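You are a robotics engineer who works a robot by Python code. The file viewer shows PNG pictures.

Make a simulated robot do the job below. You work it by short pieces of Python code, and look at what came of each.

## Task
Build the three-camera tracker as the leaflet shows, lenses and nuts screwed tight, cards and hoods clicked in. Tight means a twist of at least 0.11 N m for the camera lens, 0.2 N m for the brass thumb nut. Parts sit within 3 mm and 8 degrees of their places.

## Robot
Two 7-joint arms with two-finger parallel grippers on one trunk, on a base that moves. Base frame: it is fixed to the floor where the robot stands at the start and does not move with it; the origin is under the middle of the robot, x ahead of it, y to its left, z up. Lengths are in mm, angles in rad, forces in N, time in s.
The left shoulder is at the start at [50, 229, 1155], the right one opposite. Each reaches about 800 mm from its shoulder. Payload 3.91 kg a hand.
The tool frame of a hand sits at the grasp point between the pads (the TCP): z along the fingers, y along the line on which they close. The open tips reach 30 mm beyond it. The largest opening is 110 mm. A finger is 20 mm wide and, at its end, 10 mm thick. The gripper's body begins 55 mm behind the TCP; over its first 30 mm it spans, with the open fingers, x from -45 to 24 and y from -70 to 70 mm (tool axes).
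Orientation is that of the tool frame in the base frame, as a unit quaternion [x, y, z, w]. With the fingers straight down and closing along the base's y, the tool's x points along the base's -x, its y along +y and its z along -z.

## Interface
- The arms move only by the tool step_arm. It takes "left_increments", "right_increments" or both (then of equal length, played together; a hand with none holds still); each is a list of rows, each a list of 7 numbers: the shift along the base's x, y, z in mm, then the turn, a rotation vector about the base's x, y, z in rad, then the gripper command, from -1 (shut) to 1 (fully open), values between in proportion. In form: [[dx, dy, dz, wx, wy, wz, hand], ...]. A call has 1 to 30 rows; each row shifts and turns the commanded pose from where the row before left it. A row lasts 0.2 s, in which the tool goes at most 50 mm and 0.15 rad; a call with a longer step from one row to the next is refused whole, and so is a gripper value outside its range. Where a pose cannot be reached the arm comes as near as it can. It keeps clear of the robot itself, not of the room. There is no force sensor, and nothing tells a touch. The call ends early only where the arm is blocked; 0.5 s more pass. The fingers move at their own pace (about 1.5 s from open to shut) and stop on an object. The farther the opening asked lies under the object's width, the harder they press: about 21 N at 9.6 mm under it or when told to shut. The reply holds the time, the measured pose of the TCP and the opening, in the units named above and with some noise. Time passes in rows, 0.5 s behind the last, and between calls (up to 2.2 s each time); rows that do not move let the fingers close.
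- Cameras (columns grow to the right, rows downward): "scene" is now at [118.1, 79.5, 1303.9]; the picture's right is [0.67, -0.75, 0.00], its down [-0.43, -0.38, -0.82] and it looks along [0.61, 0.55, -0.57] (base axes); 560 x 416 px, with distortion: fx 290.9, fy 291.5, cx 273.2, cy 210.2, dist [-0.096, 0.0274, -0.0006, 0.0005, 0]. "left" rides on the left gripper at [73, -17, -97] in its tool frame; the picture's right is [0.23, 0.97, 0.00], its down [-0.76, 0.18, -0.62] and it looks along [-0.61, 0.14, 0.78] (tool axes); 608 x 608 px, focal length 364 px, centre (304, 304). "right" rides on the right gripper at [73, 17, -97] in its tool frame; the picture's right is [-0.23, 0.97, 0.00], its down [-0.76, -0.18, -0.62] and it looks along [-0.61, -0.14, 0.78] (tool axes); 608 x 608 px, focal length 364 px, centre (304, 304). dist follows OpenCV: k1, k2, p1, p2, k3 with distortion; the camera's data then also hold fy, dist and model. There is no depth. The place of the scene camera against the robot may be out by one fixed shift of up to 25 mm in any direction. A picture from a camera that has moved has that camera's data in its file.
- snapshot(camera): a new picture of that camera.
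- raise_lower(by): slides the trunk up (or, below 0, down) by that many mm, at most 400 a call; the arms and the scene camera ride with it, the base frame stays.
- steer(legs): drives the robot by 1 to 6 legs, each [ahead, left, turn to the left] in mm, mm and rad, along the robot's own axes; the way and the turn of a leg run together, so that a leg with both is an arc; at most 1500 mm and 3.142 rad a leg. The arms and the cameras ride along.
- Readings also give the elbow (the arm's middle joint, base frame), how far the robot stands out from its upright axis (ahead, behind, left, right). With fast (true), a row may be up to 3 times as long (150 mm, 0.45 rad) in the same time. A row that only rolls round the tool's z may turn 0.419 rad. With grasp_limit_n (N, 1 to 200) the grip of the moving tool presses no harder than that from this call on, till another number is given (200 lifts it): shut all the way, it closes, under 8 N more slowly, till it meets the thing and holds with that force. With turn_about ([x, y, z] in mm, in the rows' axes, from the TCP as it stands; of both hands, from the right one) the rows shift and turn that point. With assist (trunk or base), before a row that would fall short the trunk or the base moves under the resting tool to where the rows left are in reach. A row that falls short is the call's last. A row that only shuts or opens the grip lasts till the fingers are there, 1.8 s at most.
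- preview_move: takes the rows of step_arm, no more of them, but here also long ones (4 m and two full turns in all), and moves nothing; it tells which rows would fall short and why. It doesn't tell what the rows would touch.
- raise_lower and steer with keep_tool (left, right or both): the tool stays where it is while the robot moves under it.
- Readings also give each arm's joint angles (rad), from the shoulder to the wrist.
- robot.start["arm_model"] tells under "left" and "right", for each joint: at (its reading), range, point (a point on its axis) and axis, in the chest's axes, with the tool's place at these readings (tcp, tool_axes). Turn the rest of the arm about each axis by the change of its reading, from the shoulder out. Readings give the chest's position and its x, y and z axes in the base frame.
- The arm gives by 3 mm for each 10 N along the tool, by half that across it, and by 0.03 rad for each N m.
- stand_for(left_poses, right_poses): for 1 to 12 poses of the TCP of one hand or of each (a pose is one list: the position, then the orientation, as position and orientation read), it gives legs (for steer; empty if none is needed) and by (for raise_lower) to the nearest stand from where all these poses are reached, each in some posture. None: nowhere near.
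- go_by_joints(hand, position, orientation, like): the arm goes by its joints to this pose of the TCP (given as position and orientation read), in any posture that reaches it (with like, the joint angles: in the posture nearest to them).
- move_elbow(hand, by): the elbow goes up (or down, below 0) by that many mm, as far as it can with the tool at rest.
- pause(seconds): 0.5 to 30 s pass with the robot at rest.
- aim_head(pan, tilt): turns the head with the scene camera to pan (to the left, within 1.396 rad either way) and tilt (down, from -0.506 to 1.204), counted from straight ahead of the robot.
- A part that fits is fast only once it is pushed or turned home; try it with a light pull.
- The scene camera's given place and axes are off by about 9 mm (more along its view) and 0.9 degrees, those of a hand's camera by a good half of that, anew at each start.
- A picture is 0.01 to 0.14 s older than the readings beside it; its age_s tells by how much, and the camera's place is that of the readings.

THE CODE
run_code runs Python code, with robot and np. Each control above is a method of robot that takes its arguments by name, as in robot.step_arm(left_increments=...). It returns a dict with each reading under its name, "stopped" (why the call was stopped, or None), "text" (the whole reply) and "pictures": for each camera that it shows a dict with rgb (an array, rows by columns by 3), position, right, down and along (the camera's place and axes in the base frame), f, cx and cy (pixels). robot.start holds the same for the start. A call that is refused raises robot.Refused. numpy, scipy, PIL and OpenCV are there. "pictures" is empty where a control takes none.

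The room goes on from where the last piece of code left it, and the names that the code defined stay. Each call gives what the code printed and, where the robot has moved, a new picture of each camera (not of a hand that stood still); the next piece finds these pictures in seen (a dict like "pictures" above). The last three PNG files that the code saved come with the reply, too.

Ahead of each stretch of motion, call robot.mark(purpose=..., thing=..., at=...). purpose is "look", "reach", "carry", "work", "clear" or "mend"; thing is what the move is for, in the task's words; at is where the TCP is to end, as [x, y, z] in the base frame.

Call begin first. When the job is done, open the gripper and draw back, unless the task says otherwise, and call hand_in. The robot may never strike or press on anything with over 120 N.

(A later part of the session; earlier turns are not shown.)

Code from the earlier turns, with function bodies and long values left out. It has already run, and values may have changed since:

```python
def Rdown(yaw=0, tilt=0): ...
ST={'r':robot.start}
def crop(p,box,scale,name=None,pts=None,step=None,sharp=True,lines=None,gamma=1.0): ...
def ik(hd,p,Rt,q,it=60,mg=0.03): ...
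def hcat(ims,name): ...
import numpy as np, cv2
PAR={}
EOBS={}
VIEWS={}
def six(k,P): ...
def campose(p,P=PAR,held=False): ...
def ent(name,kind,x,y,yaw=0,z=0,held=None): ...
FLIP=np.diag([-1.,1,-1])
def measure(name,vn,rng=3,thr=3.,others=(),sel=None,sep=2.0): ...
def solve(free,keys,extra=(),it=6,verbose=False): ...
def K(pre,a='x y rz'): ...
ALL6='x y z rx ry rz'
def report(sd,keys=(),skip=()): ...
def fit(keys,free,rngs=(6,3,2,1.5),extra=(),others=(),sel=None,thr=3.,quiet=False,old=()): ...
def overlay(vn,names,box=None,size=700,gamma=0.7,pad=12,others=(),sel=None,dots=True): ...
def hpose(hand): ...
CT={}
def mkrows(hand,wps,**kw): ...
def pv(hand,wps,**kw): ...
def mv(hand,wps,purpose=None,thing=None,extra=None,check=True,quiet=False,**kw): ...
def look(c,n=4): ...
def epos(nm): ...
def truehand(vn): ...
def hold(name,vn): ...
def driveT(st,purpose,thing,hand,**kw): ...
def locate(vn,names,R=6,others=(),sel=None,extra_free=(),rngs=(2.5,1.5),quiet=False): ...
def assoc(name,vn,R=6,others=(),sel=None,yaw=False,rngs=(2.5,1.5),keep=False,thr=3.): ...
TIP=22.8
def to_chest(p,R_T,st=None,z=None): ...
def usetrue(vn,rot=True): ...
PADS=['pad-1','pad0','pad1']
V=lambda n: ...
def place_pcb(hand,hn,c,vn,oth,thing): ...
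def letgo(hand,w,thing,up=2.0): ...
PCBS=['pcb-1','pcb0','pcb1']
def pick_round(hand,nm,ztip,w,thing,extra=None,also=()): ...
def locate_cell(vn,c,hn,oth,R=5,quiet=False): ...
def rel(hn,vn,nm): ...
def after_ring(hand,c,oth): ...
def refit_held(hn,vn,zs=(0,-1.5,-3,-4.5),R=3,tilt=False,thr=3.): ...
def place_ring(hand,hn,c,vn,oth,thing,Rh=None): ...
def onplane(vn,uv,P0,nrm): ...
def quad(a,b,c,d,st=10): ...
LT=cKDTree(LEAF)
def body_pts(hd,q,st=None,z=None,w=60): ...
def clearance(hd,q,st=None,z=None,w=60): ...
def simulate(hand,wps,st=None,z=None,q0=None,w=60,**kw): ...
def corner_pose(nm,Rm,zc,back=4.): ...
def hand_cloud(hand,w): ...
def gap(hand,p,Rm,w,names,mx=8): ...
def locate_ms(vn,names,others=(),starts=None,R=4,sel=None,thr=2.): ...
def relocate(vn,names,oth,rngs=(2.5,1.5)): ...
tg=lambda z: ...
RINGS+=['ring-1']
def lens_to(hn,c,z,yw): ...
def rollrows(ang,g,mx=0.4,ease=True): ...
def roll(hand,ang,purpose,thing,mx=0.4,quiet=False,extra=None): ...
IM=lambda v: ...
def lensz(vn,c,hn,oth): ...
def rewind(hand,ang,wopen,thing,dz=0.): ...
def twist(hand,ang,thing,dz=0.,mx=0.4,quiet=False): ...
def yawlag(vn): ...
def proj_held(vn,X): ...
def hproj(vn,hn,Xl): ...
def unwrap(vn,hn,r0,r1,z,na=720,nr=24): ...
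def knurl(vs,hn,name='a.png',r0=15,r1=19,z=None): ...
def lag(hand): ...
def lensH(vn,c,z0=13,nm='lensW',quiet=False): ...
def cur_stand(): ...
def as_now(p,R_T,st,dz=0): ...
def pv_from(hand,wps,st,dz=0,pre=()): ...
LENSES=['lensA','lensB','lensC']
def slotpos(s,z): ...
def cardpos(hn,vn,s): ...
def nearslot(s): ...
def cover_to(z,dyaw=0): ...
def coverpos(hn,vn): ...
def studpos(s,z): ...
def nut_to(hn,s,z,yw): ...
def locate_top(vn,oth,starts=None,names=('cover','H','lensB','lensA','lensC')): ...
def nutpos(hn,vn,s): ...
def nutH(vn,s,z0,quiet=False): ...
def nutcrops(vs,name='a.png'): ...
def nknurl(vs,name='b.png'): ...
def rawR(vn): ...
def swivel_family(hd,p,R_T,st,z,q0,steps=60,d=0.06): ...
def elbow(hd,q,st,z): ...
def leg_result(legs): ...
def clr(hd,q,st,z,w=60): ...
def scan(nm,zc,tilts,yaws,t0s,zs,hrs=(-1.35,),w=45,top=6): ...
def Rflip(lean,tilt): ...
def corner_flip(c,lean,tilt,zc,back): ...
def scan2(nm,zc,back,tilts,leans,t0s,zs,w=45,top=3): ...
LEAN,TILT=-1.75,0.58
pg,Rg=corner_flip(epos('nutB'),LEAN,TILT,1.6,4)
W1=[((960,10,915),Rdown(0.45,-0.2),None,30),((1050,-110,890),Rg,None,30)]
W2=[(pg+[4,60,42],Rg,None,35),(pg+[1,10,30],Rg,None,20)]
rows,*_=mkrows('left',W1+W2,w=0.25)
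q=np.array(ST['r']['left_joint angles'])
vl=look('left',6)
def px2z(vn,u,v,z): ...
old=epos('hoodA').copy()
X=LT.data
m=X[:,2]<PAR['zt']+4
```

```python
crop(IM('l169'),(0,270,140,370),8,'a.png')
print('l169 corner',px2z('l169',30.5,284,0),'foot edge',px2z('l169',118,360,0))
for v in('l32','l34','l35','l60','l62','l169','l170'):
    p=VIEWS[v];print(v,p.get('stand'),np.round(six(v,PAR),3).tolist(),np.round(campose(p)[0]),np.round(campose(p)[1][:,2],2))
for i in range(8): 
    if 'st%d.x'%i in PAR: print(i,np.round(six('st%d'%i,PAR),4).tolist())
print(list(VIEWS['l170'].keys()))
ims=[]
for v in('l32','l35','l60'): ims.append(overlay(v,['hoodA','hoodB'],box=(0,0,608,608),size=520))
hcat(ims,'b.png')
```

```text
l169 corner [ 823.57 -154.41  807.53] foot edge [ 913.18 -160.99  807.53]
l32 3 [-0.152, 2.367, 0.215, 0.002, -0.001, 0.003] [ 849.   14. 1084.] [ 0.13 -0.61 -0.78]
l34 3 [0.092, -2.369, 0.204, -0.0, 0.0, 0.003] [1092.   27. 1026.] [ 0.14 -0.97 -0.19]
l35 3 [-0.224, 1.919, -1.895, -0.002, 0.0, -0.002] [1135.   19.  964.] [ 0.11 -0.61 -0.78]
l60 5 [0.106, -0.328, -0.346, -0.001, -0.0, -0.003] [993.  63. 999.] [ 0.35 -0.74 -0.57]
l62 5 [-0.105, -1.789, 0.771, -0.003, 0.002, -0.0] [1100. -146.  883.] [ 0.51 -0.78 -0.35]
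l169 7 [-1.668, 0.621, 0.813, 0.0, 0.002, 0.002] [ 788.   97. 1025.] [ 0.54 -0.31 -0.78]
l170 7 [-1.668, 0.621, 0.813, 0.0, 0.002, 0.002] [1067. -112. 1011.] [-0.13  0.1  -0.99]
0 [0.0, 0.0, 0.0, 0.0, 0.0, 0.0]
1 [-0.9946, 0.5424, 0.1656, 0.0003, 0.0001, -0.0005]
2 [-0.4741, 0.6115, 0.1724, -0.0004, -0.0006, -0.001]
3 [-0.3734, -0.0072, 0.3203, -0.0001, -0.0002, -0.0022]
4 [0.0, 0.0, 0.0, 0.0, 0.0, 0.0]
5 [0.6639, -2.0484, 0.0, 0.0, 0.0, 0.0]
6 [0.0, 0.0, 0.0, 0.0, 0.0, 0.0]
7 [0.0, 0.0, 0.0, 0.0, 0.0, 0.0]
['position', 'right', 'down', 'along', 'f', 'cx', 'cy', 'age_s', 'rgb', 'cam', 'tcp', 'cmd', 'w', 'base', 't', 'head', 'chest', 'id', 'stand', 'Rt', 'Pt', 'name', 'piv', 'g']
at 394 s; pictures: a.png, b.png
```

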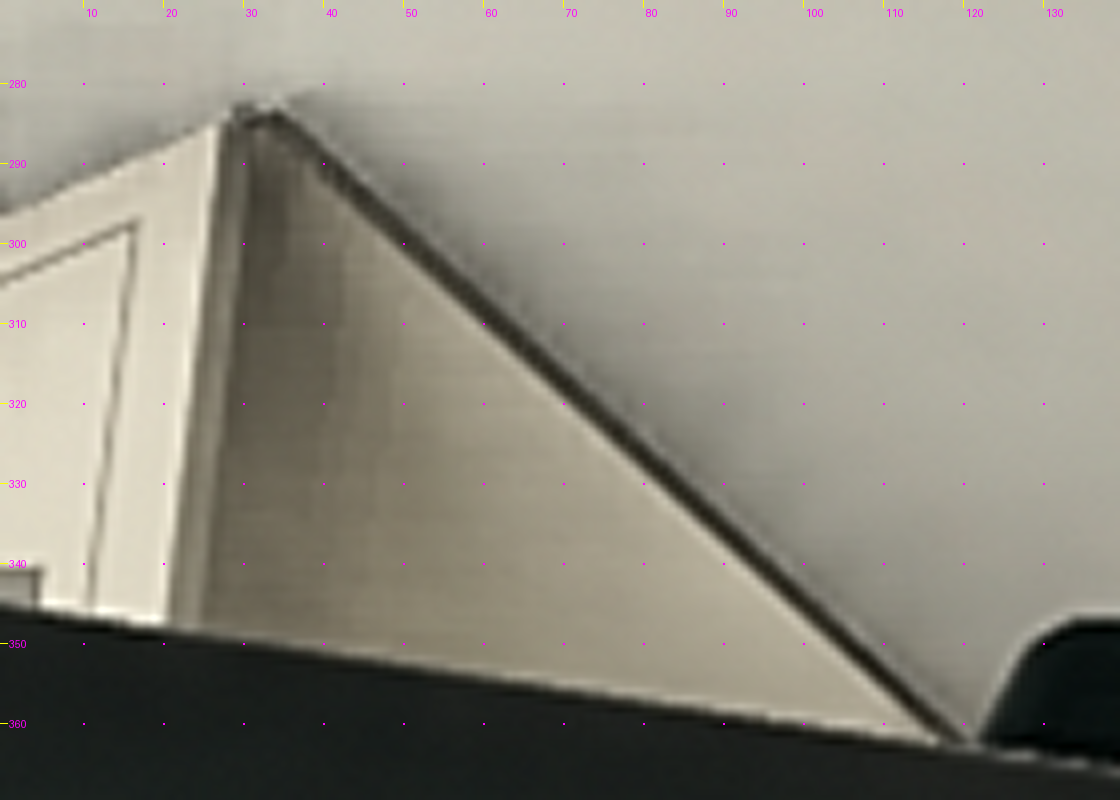

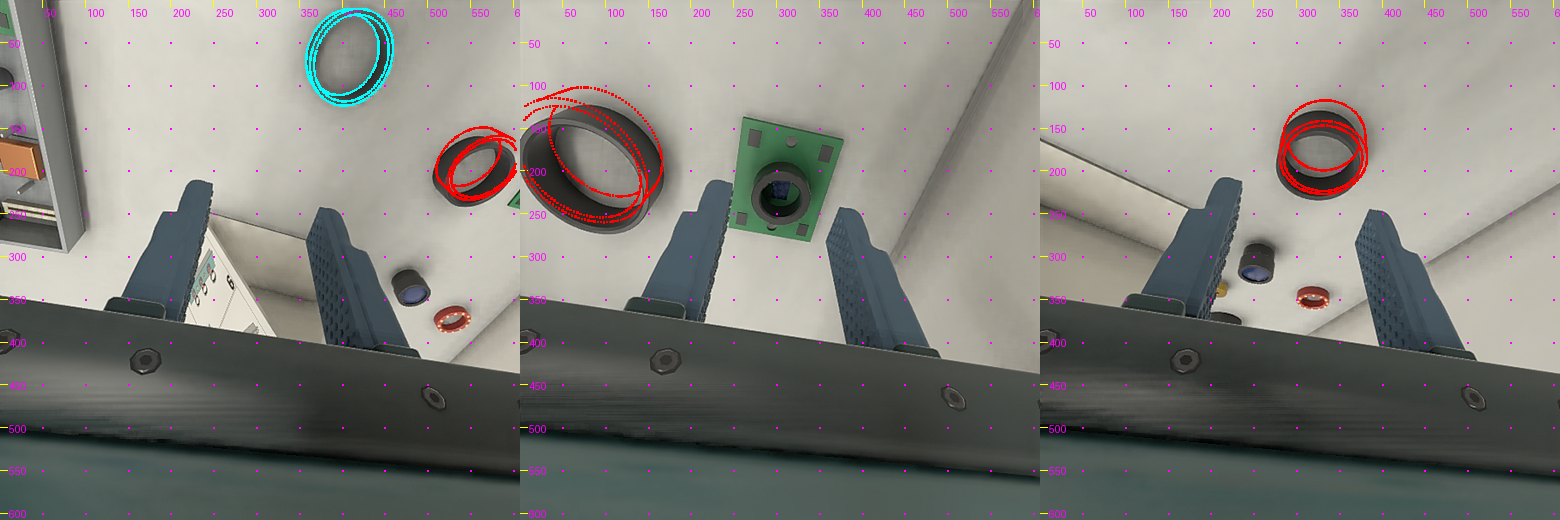

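```python
PAR['hoodA.x'],PAR['hoodA.y']=old[0],old[1]
PAR[vl+'.x']+=0.33;PAR[vl+'.y']-=7.14
relocate(vl,['hoodA'],[]);print(truehand(vl)[0]-hpose('left')[0])
CT['left']=(hpose('left')[0]+[-1.3,-6.8,1.0],CT['left'][1])
mv('left',W2,'reach','brass thumb nut (behind the leaflet)')
q=np.array(ST['r']['left_joint angles']);print(clr('left',q,None,None,45))
vl=look('left',8);SH=np.array([-1.3,-6.8,1.0])
for k,v_ in zip(K(vl,'x y z'),SH): PAR[k]=v_
overlay(vl,['nutB','hoodC'],box=(0,0,608,608),size=1000).save('a.png')
```

```text
l170 [-1.018, -4.706, -0.385, -0.007, 0.005, 0.002] ['0.44']
[-1.57 -5.63 -0.34]
t=396.3 left p=[1054.56 -271.58  861.99] yaw=1.389 err=[ 0.35  4.55 -1.41] rerr=[0.0019, 0.001, -0.0039] w=45.0 q=[1.53, 1.35, -1.74, 1.01, 2.16, -1.01, 2.17] elbow=[ 887.   63. 1075.] chest z=1083
(np.float64(31.85456678882521), np.float64(100.01698919980208), np.float64(80.83671242799903), 'finger')
at 396 s; pictures: scene, left, a.png
```

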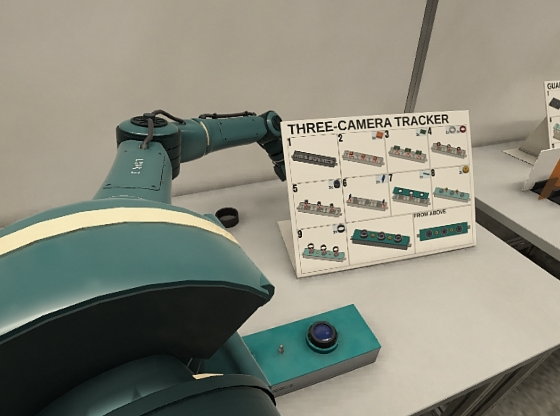

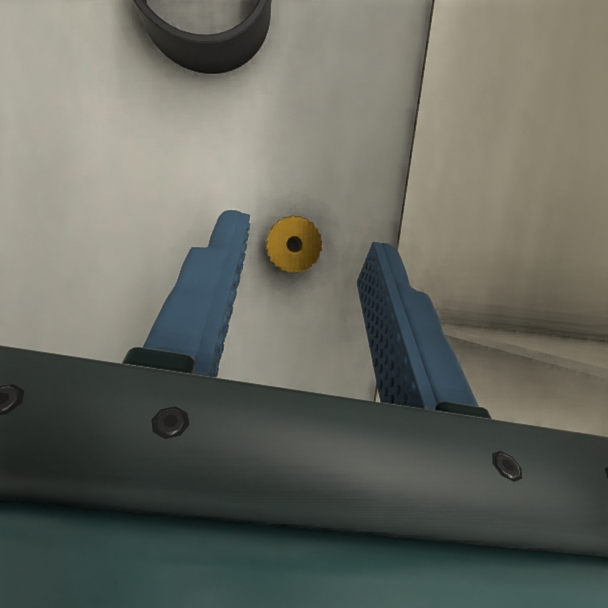

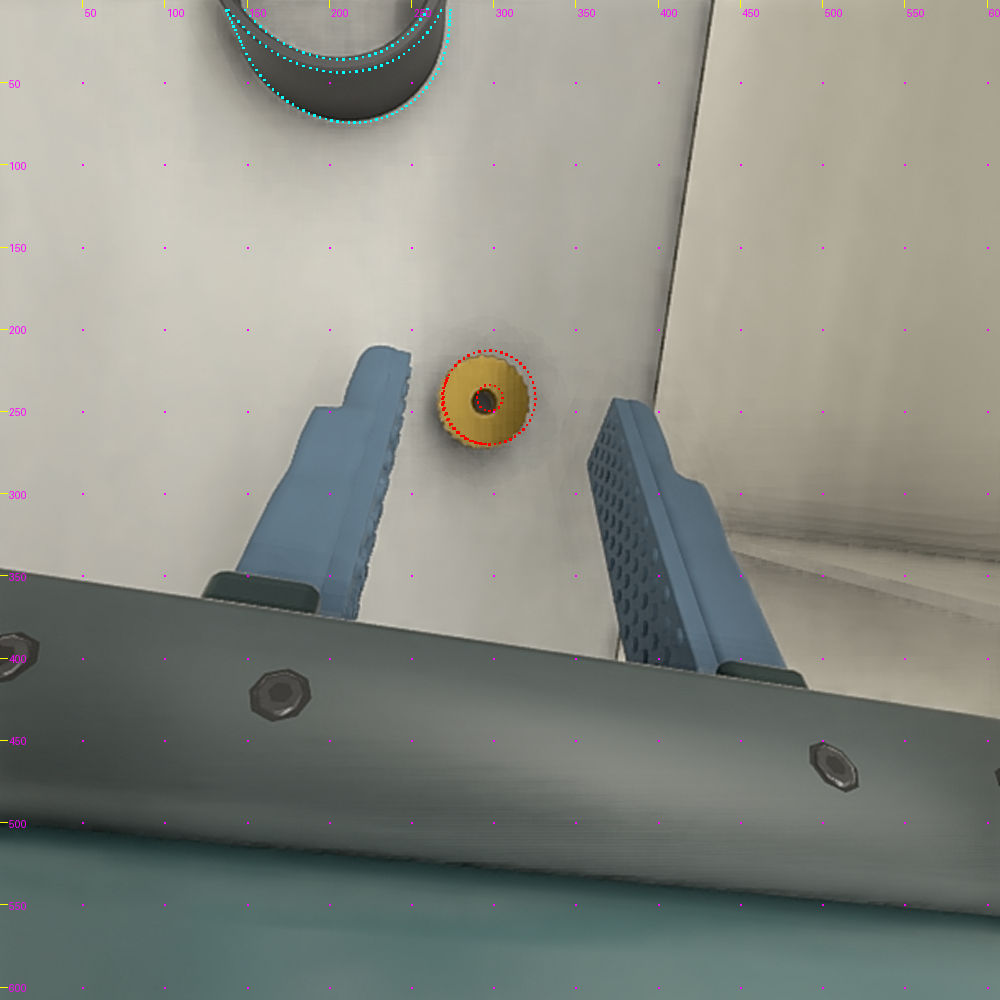

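```python
for k,v_ in zip(K('st7','x y z'),(-1.3,-5.5,1.0)): PAR[k]=v_
for k in K(vl,ALL6): PAR[k]=0
for n in('nutB','hoodC'): assoc(n,vl,R=5,keep=True)
ks=[('nutB',vl),('hoodC',vl)]
for rg in(2,1.5,1.5):
    for k in ks: measure(*k,rg,3)
    sd=solve(K('nutB','x y')+K('hoodC','x y')+[vl+'.z'],ks,it=3)
report(sd,ks);usetrue(vl,False)
pg,Rg=corner_flip(epos('nutB'),LEAN,TILT,1.8,4);print(CT['left'][0]-pg)
overlay(vl,['nutB'],size=600).save('a.png')
mv('left',[(pg+[0,0,12],Rg,None,10),(pg+[0,0,0.8],Rg,None,5)],'reach','brass thumb nut (behind the leaflet)')
vh=look('left',8);locate(vh,['nutB','hoodC'],R=3);print(truehand(vh)[0]-pg);yawlag(vh)
overlay(vh,['nutB','hoodC'],box=(120,0,420,380),size=900).save('b.png')
```

```text
nutB.x=1053.20(0.06) nutB.y=-292.28(0.04) hoodC.x=1092.01(0.05) hoodC.y=-395.40(0.16)
nutB/l171:76,0.20 hoodC/l171:124,0.43
[-1.46  6.79 29.67]
t=397.7 left p=[1053.53 -283.38  834.36] yaw=1.395 err=[-1.19  0.48 -0.04] rerr=[0.0013, -0.0005, 0.0035] w=45.0 q=[1.48, 1.3, -1.8, 0.96, 2.25, -0.94, 2.1] elbow=[ 887.   49. 1070.] chest z=1084
l172 shift [ 0.98 -1.04  0.7 ] [0.002, 0.0004, -0.0009] sd [0.34 0.25 0.15]

nutB/l172:77,0.37 hoodC/l172:58,0.07
[-0.26 -0.3   1.48]
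true rot err [0.0033, -0.0, 0.0026] true pos err [-0.26 -0.3   0.68]
at 398 s; pictures: scene, left, a.png, b.png
```

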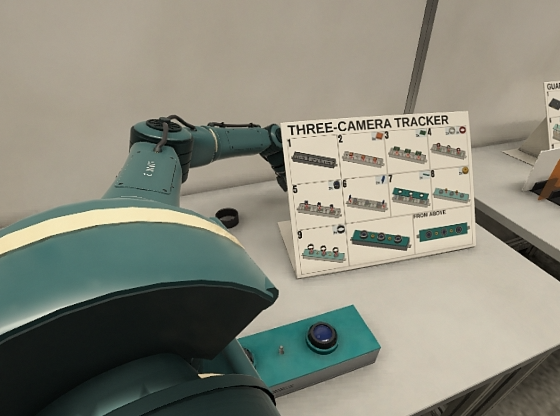

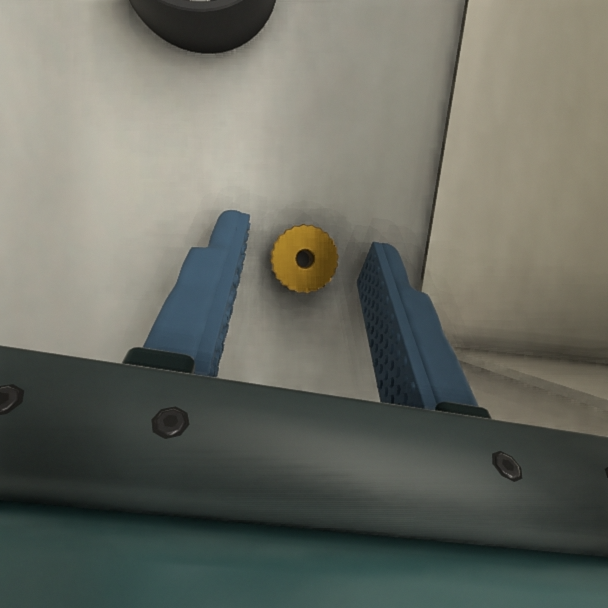

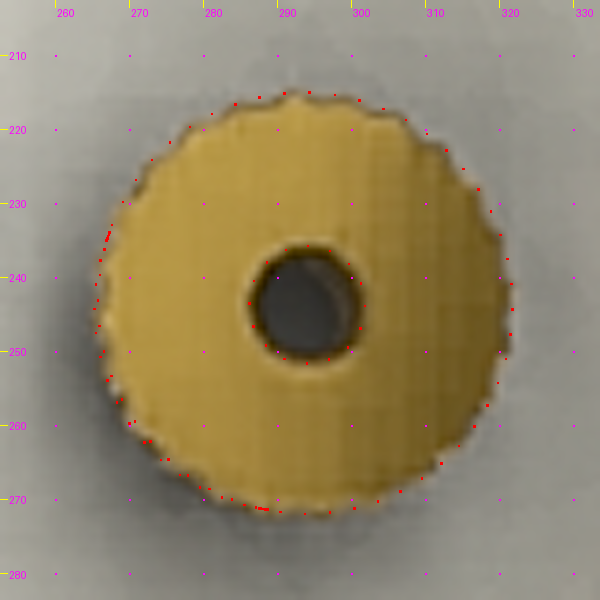

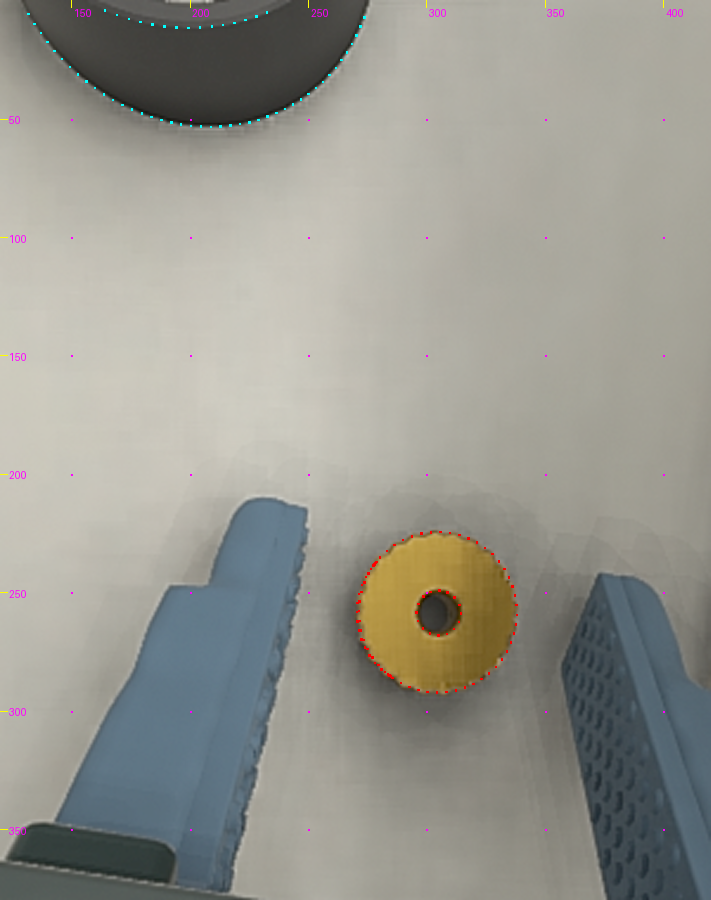

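```python
usetrue(vh,False)
mv('left',[(pg,None,34,2),(None,None,0)],'work','grip the brass thumb nut',ease=False)
vg=look('left',8);locate(vg,['hoodC','nutB'],R=3,extra_free=K('nutB','x y'));hn=hold('nutB',vg);usetrue(vg,False);print(CT['left'][0]-pg)
p0=CT['left'][0];sv=six(hn,PAR).copy()
mv('left',[(p0+[0,0,4],None,None,3),(p0+[0,14,22],None,None,10)],'carry','brass thumb nut to the right stud',ease=False)
vl=look('left',8)
hcat([overlay(vg,[hn],size=600,pad=30),overlay(vl,[hn],size=600,pad=30)],'a.png')
```

```text
t=398.4 left p=[1056.06 -283.44  833.47] yaw=1.397 err=[ 1.34  0.42 -0.13] rerr=[0.001, 0.0003, 0.0048] w=24.9 q=[1.47, 1.3, -1.79, 0.95, 2.26, -0.94, 2.1] elbow=[ 884.   50. 1069.] chest z=1084
l173 shift [-0.79  0.31  0.97] [-0.001, 0.0021, -0.0011] sd [0.43 0.44 0.25]
nutB.x=1052.87(0.30) nutB.y=-292.01(0.20)
hoodC/l173:51,0.12 nutB/l173:66,0.43
nutBh [7.234, 0.523, -27.479, -0.011, -0.58, -1.425]
[0.3  0.63 0.87]
t=399.9 left p=[1054.96 -269.96  854.49] yaw=1.397 err=[-0.06 -0.73 -1.98] rerr=[0.0021, 0.0009, 0.0049] w=24.7 q=[1.52, 1.36, -1.78, 1.02, 2.19, -0.98, 2.15] elbow=[ 885.   66. 1075.] chest z=1084
at 400 s; pictures: scene, left, a.png
```

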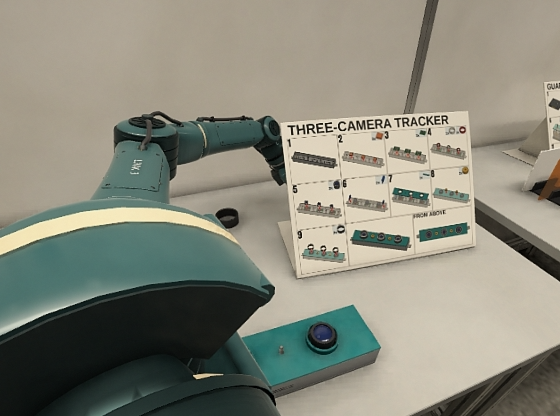

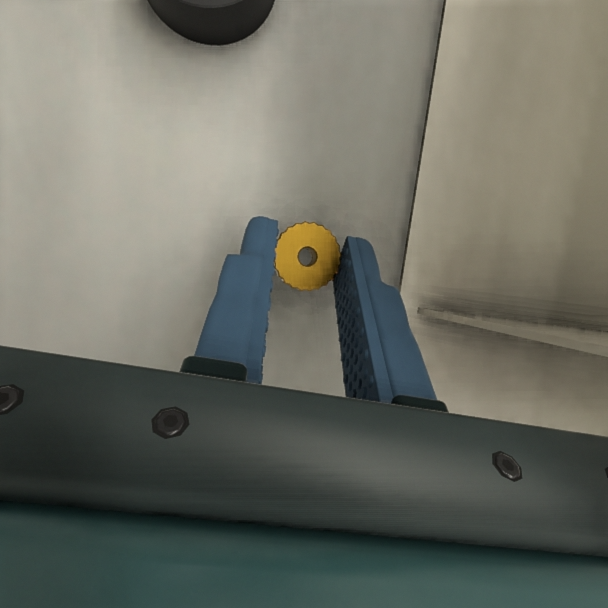

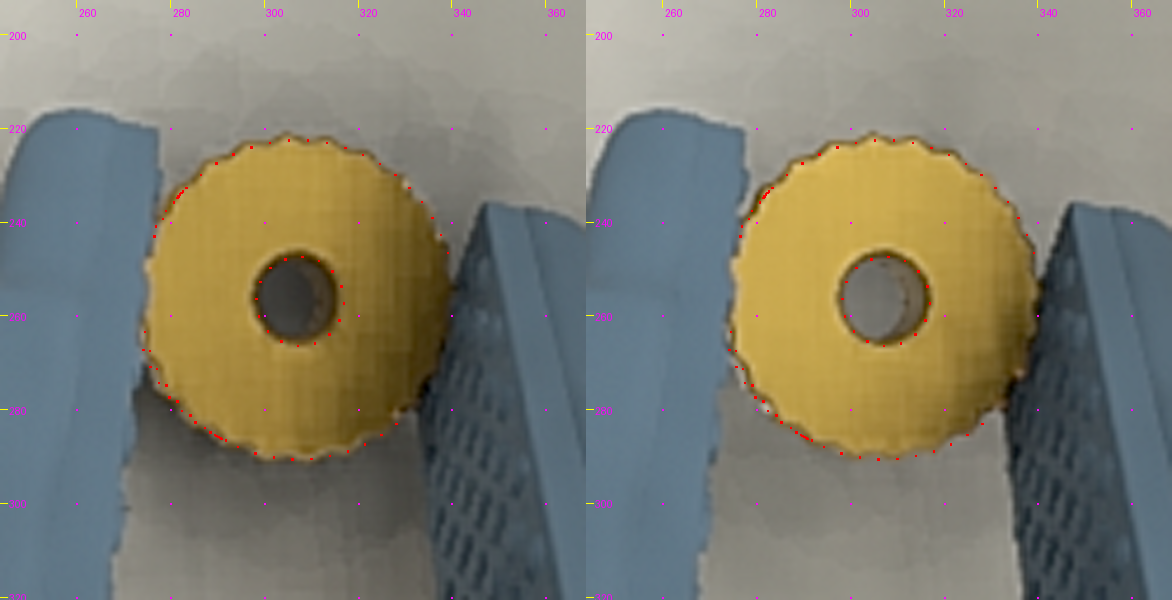

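```python
fit([(hn,vl)],K(hn,'x y'),rngs=(2,1.5));print(six(hn,PAR))
def aim2(hn,pos,Rh): return np.array(pos,float)-Rh.apply(FLIP@six(hn,PAR)[:3]),Rh
Sb=(344,345,-1.309)
for yw in(0.4,0.66,0.9):
    p,Rm=aim2(hn,studpos(-1,60),Rdown(yw,-TILT));q,e=ik('left',*to_chest(p,Rm,Sb,1084),ST['r']['left_joint angles'],it=200);print(yw,np.round(q,2),e)
    q,e=ik('left',*to_chest(studpos(-1,70),Rdown(yw),Sb,1084),q,it=200);print('  upright',np.round(q,2),e)
p0=CT['left'][0]
mv('left',[(p0+[0,30,24],None,None,18)],'carry','brass thumb nut to the right stud')
r=driveT(Sb,'carry','brass thumb nut to the right stud','left')
vl=look('left',6);overlay(vl,[hn,'hoodA','hoodB'],box=(0,0,608,608),size=800).save('a.png')
```

```text
nutBh.x=6.98(0.04) nutBh.y=0.60(0.04)
nutBh/l174:65,0.47
[  6.98   0.6  -27.48  -0.01  -0.58  -1.42]
0.4 [ 1.63  1.06 -1.74  1.73  2.03 -1.05  2.24] 8.441405866635154e-06
  upright [ 1.79  0.75 -1.92  1.71  1.71 -1.35  2.62] 6.903385045910532e-05
0.66 [ 1.65  1.11 -1.76  1.86  1.85 -0.92  2.6 ] 2.8414449908704902e-05
  upright [ 1.77  0.76 -1.89  1.71  1.69 -1.37  2.89] 8.583864969632503e-05
0.9 [ 1.99  1.08 -2.19  1.97  1.76 -0.7   2.97] 0.00018425890372423506
  upright [ 2.19  0.5  -2.54  1.71  2.13 -0.96  2.97] 3.94604605498344e-06
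t=401.1 left p=[1055.55 -238.58  879.04] yaw=1.395 err=[ 0.53  0.65 -1.43] rerr=[0.0021, -0.0024, 0.0044] w=24.7 q=[1.58, 1.48, -1.75, 1.13, 2.11, -1.04, 2.19] elbow=[ 884.  102. 1078.] chest z=1084
leg [-277.8    78.49   -0.  ] stop None  chest T [ 343.71  341.4  1083.6 ] hrel -1.3094 [175.2, 453.3, -0.881] [-0.  0.  1.]
t=403.3 left p=[1058.27   50.75  877.56] yaw=1.391 err=[ 1.31  7.77 -2.91] rerr=[0.0011, -0.0005, 0.0037] w=24.7 q=[1.58, 1.48, -1.75, 1.13, 2.11, -1.04, 2.19] elbow=[ 886.  386. 1080.] chest z=1084
t=403.3 right p=[ 43.39 -31.17 924.72] yaw=-0.562 err=[ 2.23 -1.13 -0.28] rerr=[0.0014, -0.0018, -0.0012] w=40.0 q=[2.17, 1.74, -1.99, 2.31, 1.62, -1.76, -0.15] elbow=[-169.  175. 1057.] chest z=1084
at 403 s; pictures: scene, right, left, a.png
```

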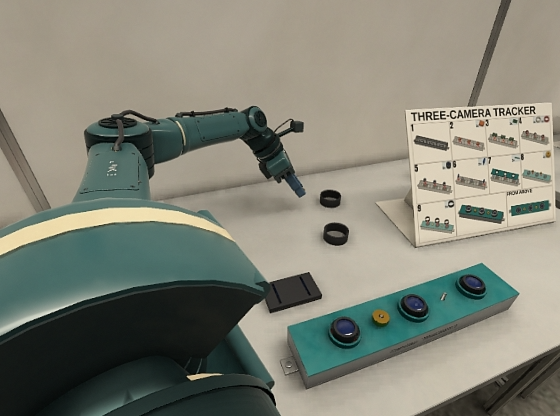

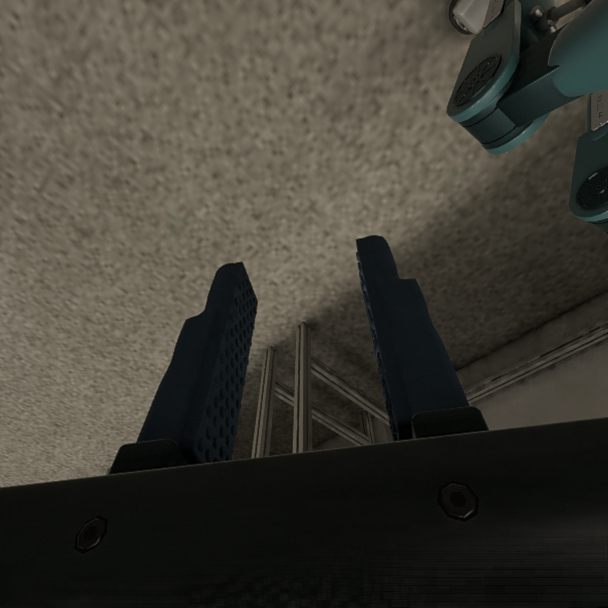

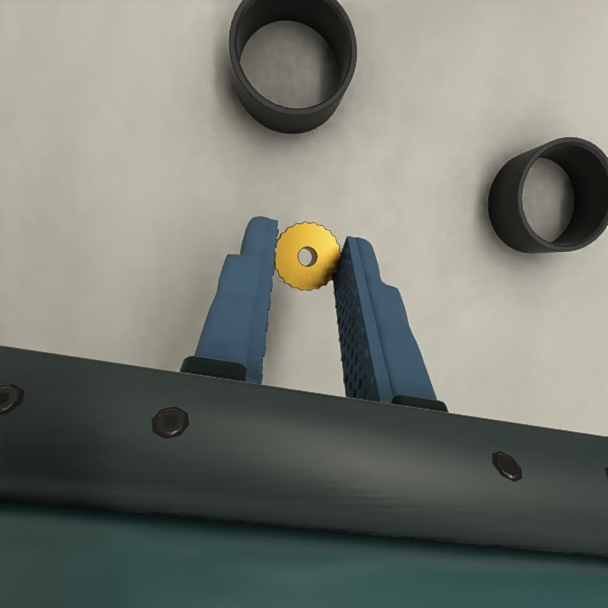

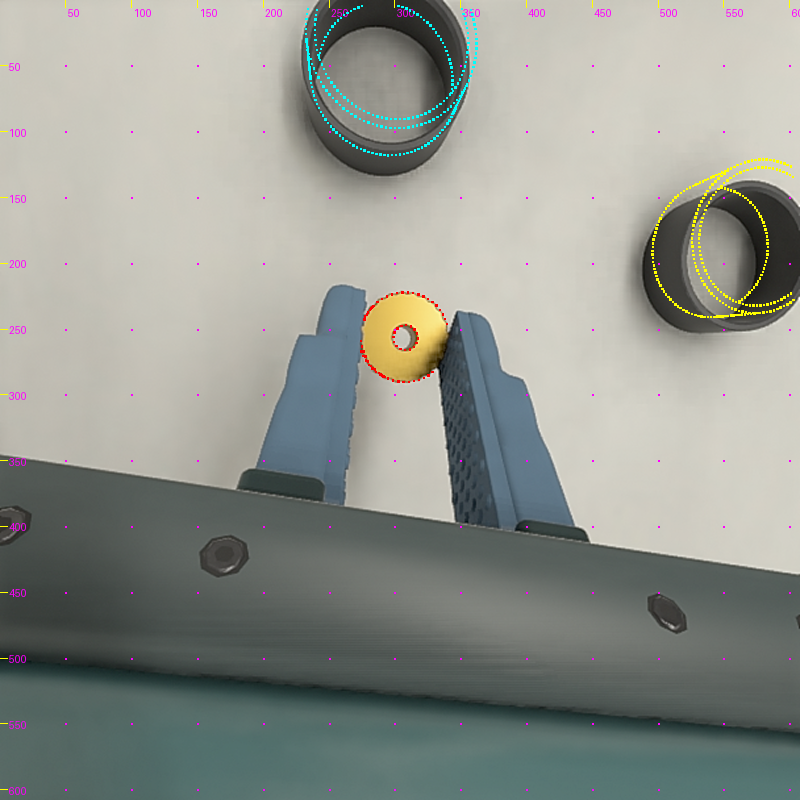

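```python
for k,v_ in zip(K('st8','x y z'),(-2.,-7.5,1.5)): PAR[k]=v_
locate(vl,['hoodA','hoodB'],R=6,others=[hn]);usetrue(vl,False)
Rh=Rdown(0.6,-TILT)
p,_=aim2(hn,studpos(-1,46),Rh);print(gap('left',p,Rh,38,['cover','lensB','lensC','nutA']))
pt,_=aim2(hn,studpos(-1,70),Rh)
dl=lambda Rm:9*(Rm.apply([0,0,1])-[0,0,-1])
pt=pt-(dl(Rh)-dl(CT['left'][1]))
W=[((900,10,905),Rdown(1.1,-TILT),None,42),(pt+[30,6,12],Rh,None,42),(pt,Rh,None,14)]
simulate('left',W,w=26)
mv('left',W,'carry','brass thumb nut to the right stud')
ALLP=['H','cover','cardA','cardB','nutA']+PADS+PCBS+RINGS+LENSES;oth=[hn]+ALLP
for k,v_ in zip(K('st8','x y z'),np.array([-1,-2.5,0])+dl(Rh)): PAR[k]=v_
vl=look('left',8);locate_top(vl,oth,[(0,0,0),(2,0,0),(0,2,0),(-2,0,0),(0,-2,0)]);nutpos(hn,vl,-1)
overlay(vl,['H','cover','lensB','lensC',hn],box=(0,0,608,420),size=1200,others=oth).save('a.png')
```

```text
l175 shift [1.65 1.45 0.88] [-0.0025, 0.0066, 0.0003] sd [0.26 0.27 0.21]

hoodA/l175:242,0.49 hoodB/l175:262,0.48
{'cover': 5.5}
sim end q [ 1.64  1.12 -1.72  1.84  1.91 -0.99  2.51] e 0.000 worst (114, 'finger', array([824., -16., 910.])) end: body 147 wall 290 low body 122
t=406.4 left p=[679.09 -63.98 903.56] yaw=0.611 err=[ 0.24 -1.93 -0.77] rerr=[0.0057, -0.0006, 0.0086] w=24.7 q=[1.63, 1.13, -1.72, 1.86, 1.89, -0.98, 2.53] elbow=[ 881.  280. 1092.] chest z=1084
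  start (0, 0, 0) -> [0.247, 2.744, 0.157, 0.001, 0.004, -0.001] score 367 res 0.26
  start (2, 0, 0) -> [0.247, 2.744, 0.157, 0.001, 0.004, -0.001] score 367 res 0.26
  start (0, 2, 0) -> [0.247, 2.744, 0.156, 0.001, 0.004, -0.001] score 367 res 0.26
  start (-2, 0, 0) -> [0.247, 2.744, 0.157, 0.001, 0.004, -0.001] score 367 res 0.26
  start (0, -2, 0) -> [0.247, 2.744, 0.156, 0.001, 0.004, -0.001] score 367 res 0.26
nut from stud [ 0.09  1.29 69.4 ] lean [-0.0029, 0.001]
at 406 s; pictures: scene, left, a.png
```

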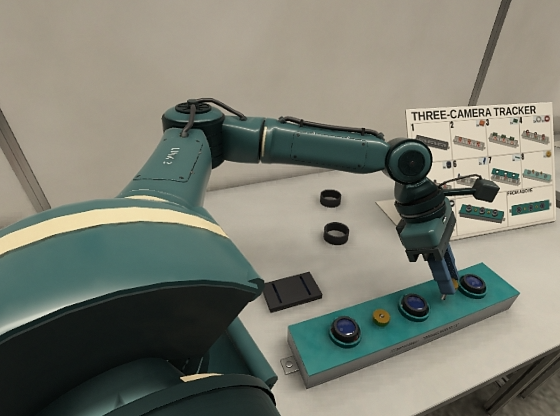

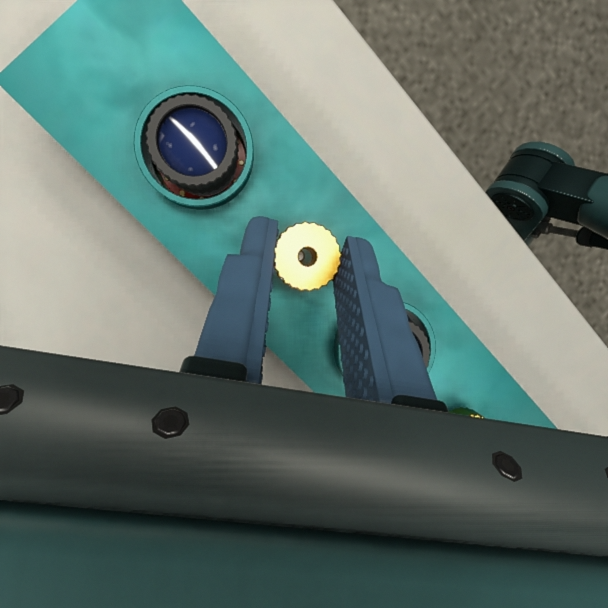

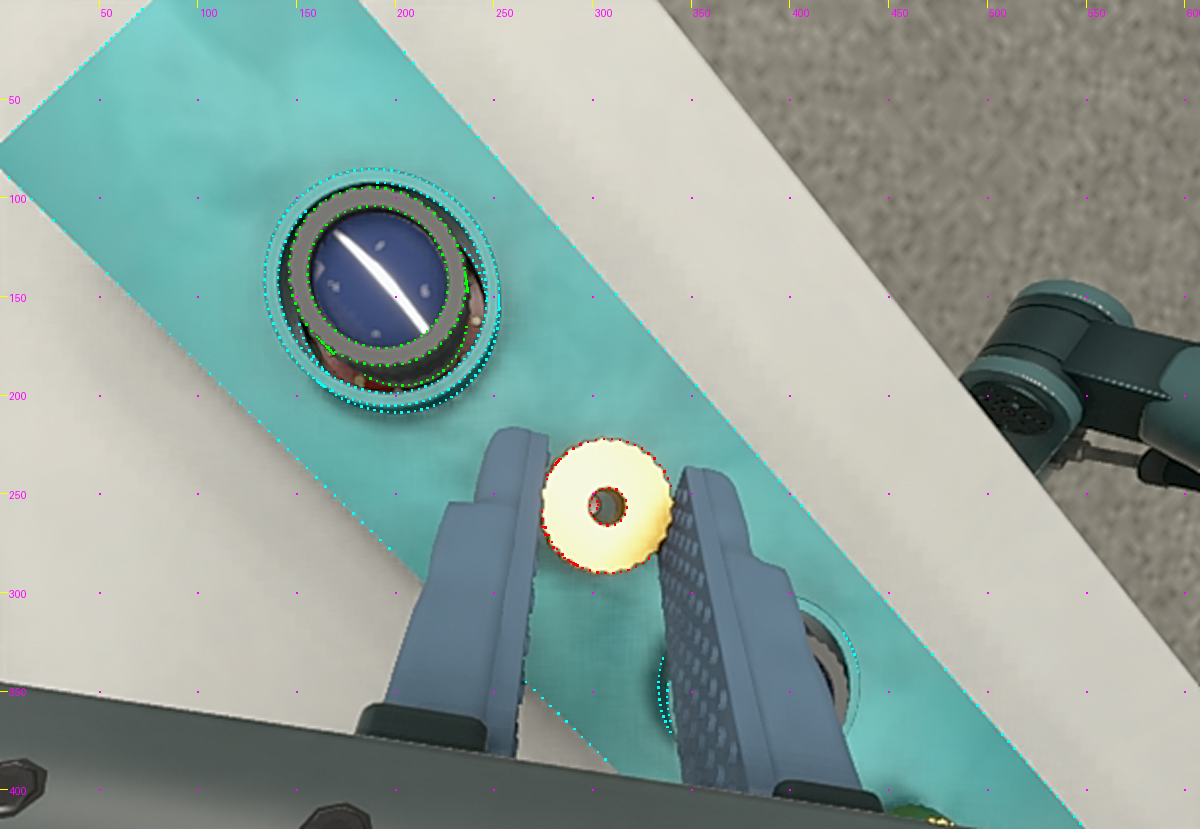

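```python
usetrue(vl,False)
pt,_=aim2(hn,studpos(-1,58.6),Rh)
mv('left',[(pt,Rh,None,4)],'carry','brass thumb nut to the right stud')
vl=look('left',8);locate_top(vl,oth,[(0,2.5,0),(0,2.5,1.5)]);q=nutpos(hn,vl,-1)
hcat([overlay(vl,['H',hn],box=(285,235,330,280),size=600,others=oth),crop(IM(vl),(285,235,330,280),13.3)],'a.png')
```

```text
t=407.5 left p=[674.26 -63.6  892.98] yaw=0.611 err=[-1.43 -3.61  0.05] rerr=[0.0028, 0.001, 0.0091] w=24.7 q=[1.61, 1.13, -1.72, 1.86, 1.88, -0.96, 2.53] elbow=[ 881.  278. 1089.] chest z=1084
  start (0, 2.5, 0) -> [1.401, 3.406, 0.877, 0.003, 0.004, -0.001] score 343 res 0.27
  start (0, 2.5, 1.5) -> [1.4, 3.405, 0.876, 0.003, 0.004, -0.001] score 343 res 0.27
nut from stud [-0.57  0.21 59.62] lean [-0.0012, 0.0027]
at 408 s; pictures: scene, left, a.png
```

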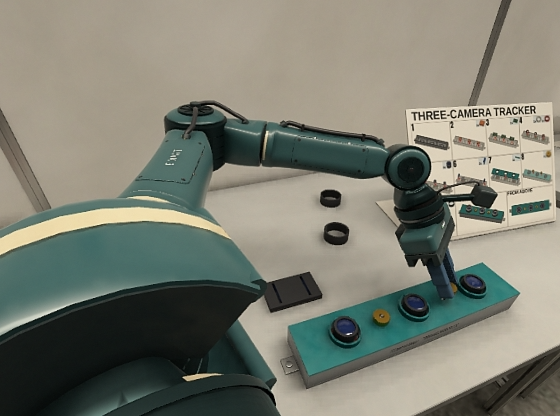

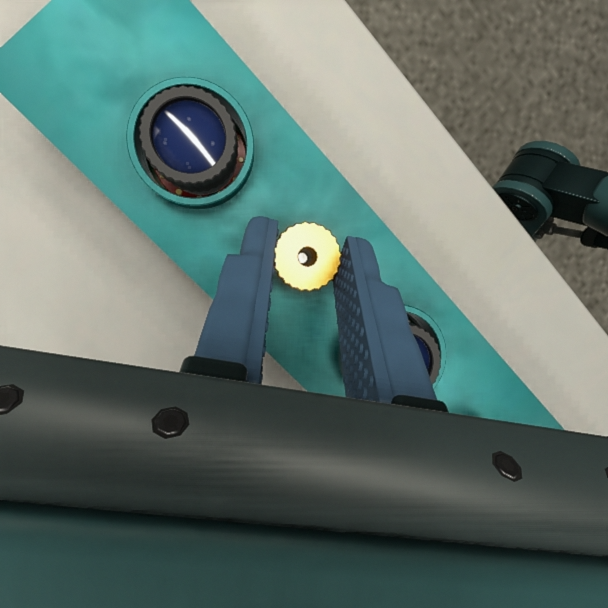

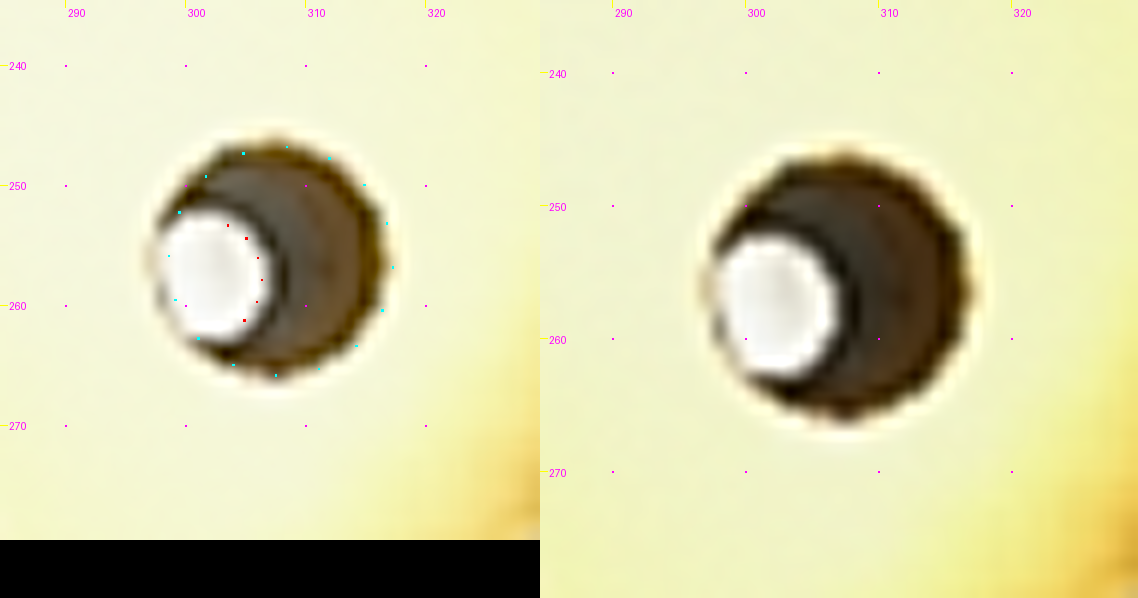

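```python
usetrue(vl,False)
p1,_=aim2(hn,studpos(-1,58.0),Rh);p2,_=aim2(hn,studpos(-1,53.5),Rh)
mv('left',[(p1,Rh,None,1.5),(p2,Rh,None,1.5)],'carry','brass thumb nut onto the right stud',ease=False)
vl=look('left',8);locate_top(vl,oth,[(0,2.5,0),(1,3,1.5)]);q=nutpos(hn,vl,-1);yawlag(vl)
ims=[overlay(vl,['H',hn],box=(265,215,350,300),size=600,others=oth)]
if q[2]<54.6:
    usetrue(vl,False);p2,_=aim2(hn,studpos(-1,47.2),Rh)
    mv('left',[(p2,Rh,None,1.8)],'carry','brass thumb nut onto the right stud',ease=False)
    vl=look('left',8);locate_top(vl,oth,[(0,2.5,0),(1,3,1.5)]);q=nutpos(hn,vl,-1);yawlag(vl)
    ims.append(overlay(vl,['H',hn],box=(265,215,350,300),size=600,others=oth))
hcat(ims,'a.png')
```

```text
t=408.8 left p=[675.58 -62.   885.61] yaw=0.611 err=[-0.11 -2.01 -2.22] rerr=[0.0042, 0.0001, 0.009] w=24.7 q=[1.6, 1.13, -1.73, 1.85, 1.88, -0.95, 2.52] elbow=[ 881.  276. 1085.] chest z=1084
  start (0, 2.5, 0) -> [1.01, 1.84, 1.583, 0.001, 0.006, -0.002] score 332 res 0.29
  start (1, 3, 1.5) -> [1.011, 1.839, 1.583, 0.001, 0.006, -0.002] score 332 res 0.29
nut from stud [ 0.08  0.03 52.95] lean [-0.0, 0.0031]
true rot err [0.0052, 0.0061, 0.0074] true pos err [ 0.21 -0.05 -0.58]
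t=410.2 left p=[673.97 -61.84 881.63] yaw=0.609 err=[-1.72 -1.85  0.1 ] rerr=[0.0056, 0.0002, 0.0058] w=24.7 q=[1.59, 1.12, -1.73, 1.85, 1.87, -0.94, 2.52] elbow=[ 880.  275. 1083.] chest z=1084
  start (0, 2.5, 0) -> [2.019, 2.138, -0.216, -0.0, 0.005, 0.001] score 312 res 0.34
  start (1, 3, 1.5) -> [2.019, 2.139, -0.216, -0.0, 0.005, 0.001] score 312 res 0.34
nut from stud [-0.4   0.37 47.14] lean [-0.001, 0.0027]
true rot err [0.0055, 0.0051, 0.0064] true pos err [-0.29  0.27 -0.07]
at 410 s; pictures: scene, left, a.png
```

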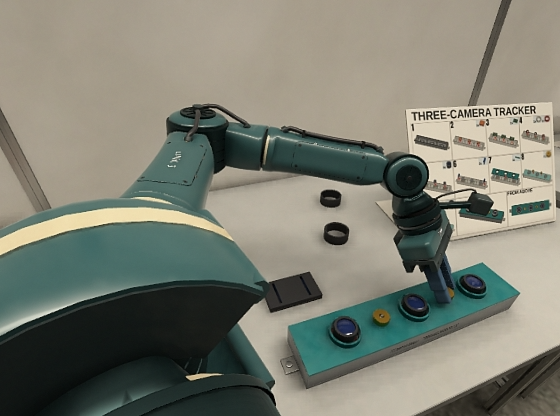

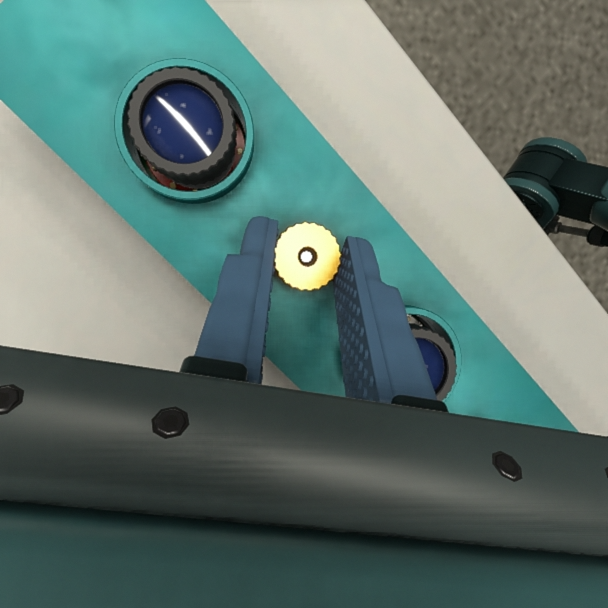

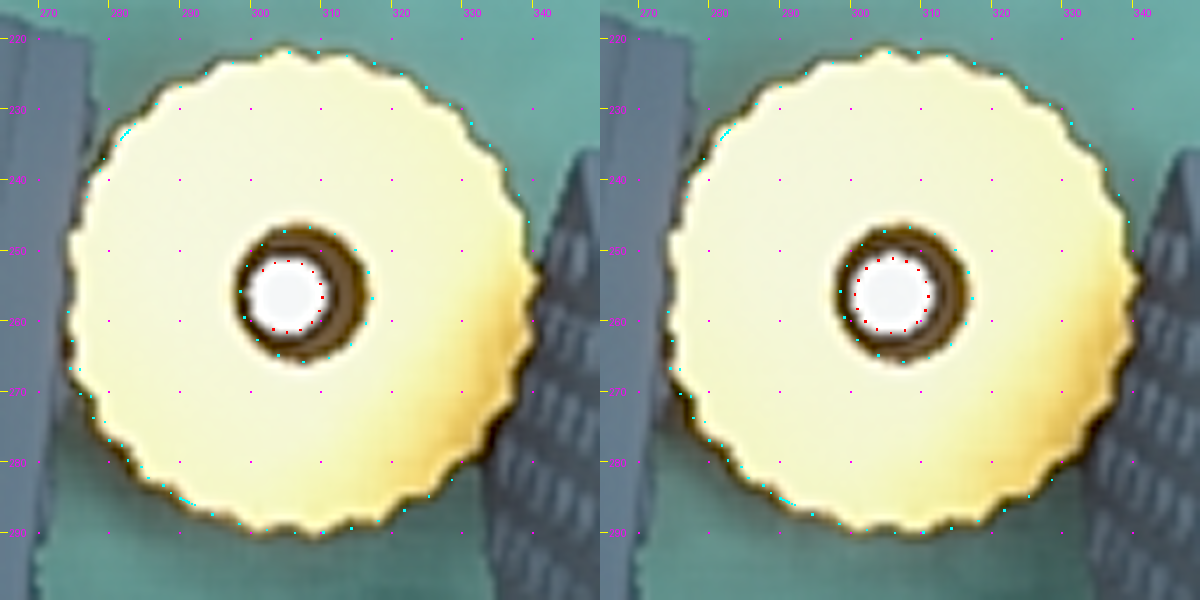

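```python
usetrue(vl,False);YS=0.62
pt=studpos(-1,TIP+54)-(dl(Rdown(YS))-dl(Rh))
mv('left',[(None,None,38),(pt,Rdown(YS),None,6)],'reach','brass thumb nut (upright grip for screwing)')
for k,v_ in zip(K('st8','x y z'),np.array([0,0,0.])): PAR[k]=v_
q=studpos(-1,0);ent('nutB','nut',q[0],q[1],0,48.)
oth=['nutB']+ALLP
vl=look('left',8);locate_top(vl,oth,[(0,0,0),(2,0,0),(0,2,0),(-2,0,0),(0,-2,0)]);print(truehand(vl)[0]-studpos(-1,TIP));nutH(vl,-1,48)
overlay(vl,['H','cover','lensB','lensC','nutW'],box=(0,0,608,420),size=1200,others=ALLP).save('a.png')
```

```text
t=412.5 left p=[663.18 -70.07 886.43] yaw=0.620 err=[-0.48 -2.58  0.64] rerr=[-0.0035, -0.0031, -0.0004] w=37.5 q=[1.76, 0.77, -1.86, 1.73, 1.68, -1.4, 2.86] elbow=[ 832.  181. 1123.] chest z=1085
  start (0, 0, 0) -> [-1.789, -1.369, 0.217, -0.0, -0.002, 0.001] score 382 res 0.40
  start (2, 0, 0) -> [-1.789, -1.37, 0.217, -0.0, -0.002, 0.001] score 382 res 0.40
  start (0, 2, 0) -> [-1.791, -1.37, 0.217, -0.0, -0.002, 0.001] score 382 res 0.40
  start (-2, 0, 0) -> [-1.789, -1.369, 0.217, -0.0, -0.002, 0.001] score 382 res 0.40
  start (0, -2, 0) -> [-1.79, -1.37, 0.217, -0.0, -0.002, 0.001] score 382 res 0.40
[-1.1  -1.43 54.94]
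l180 nut bottom 48.34 res 0.32 n 67
at 412 s; pictures: scene, left, a.png
```

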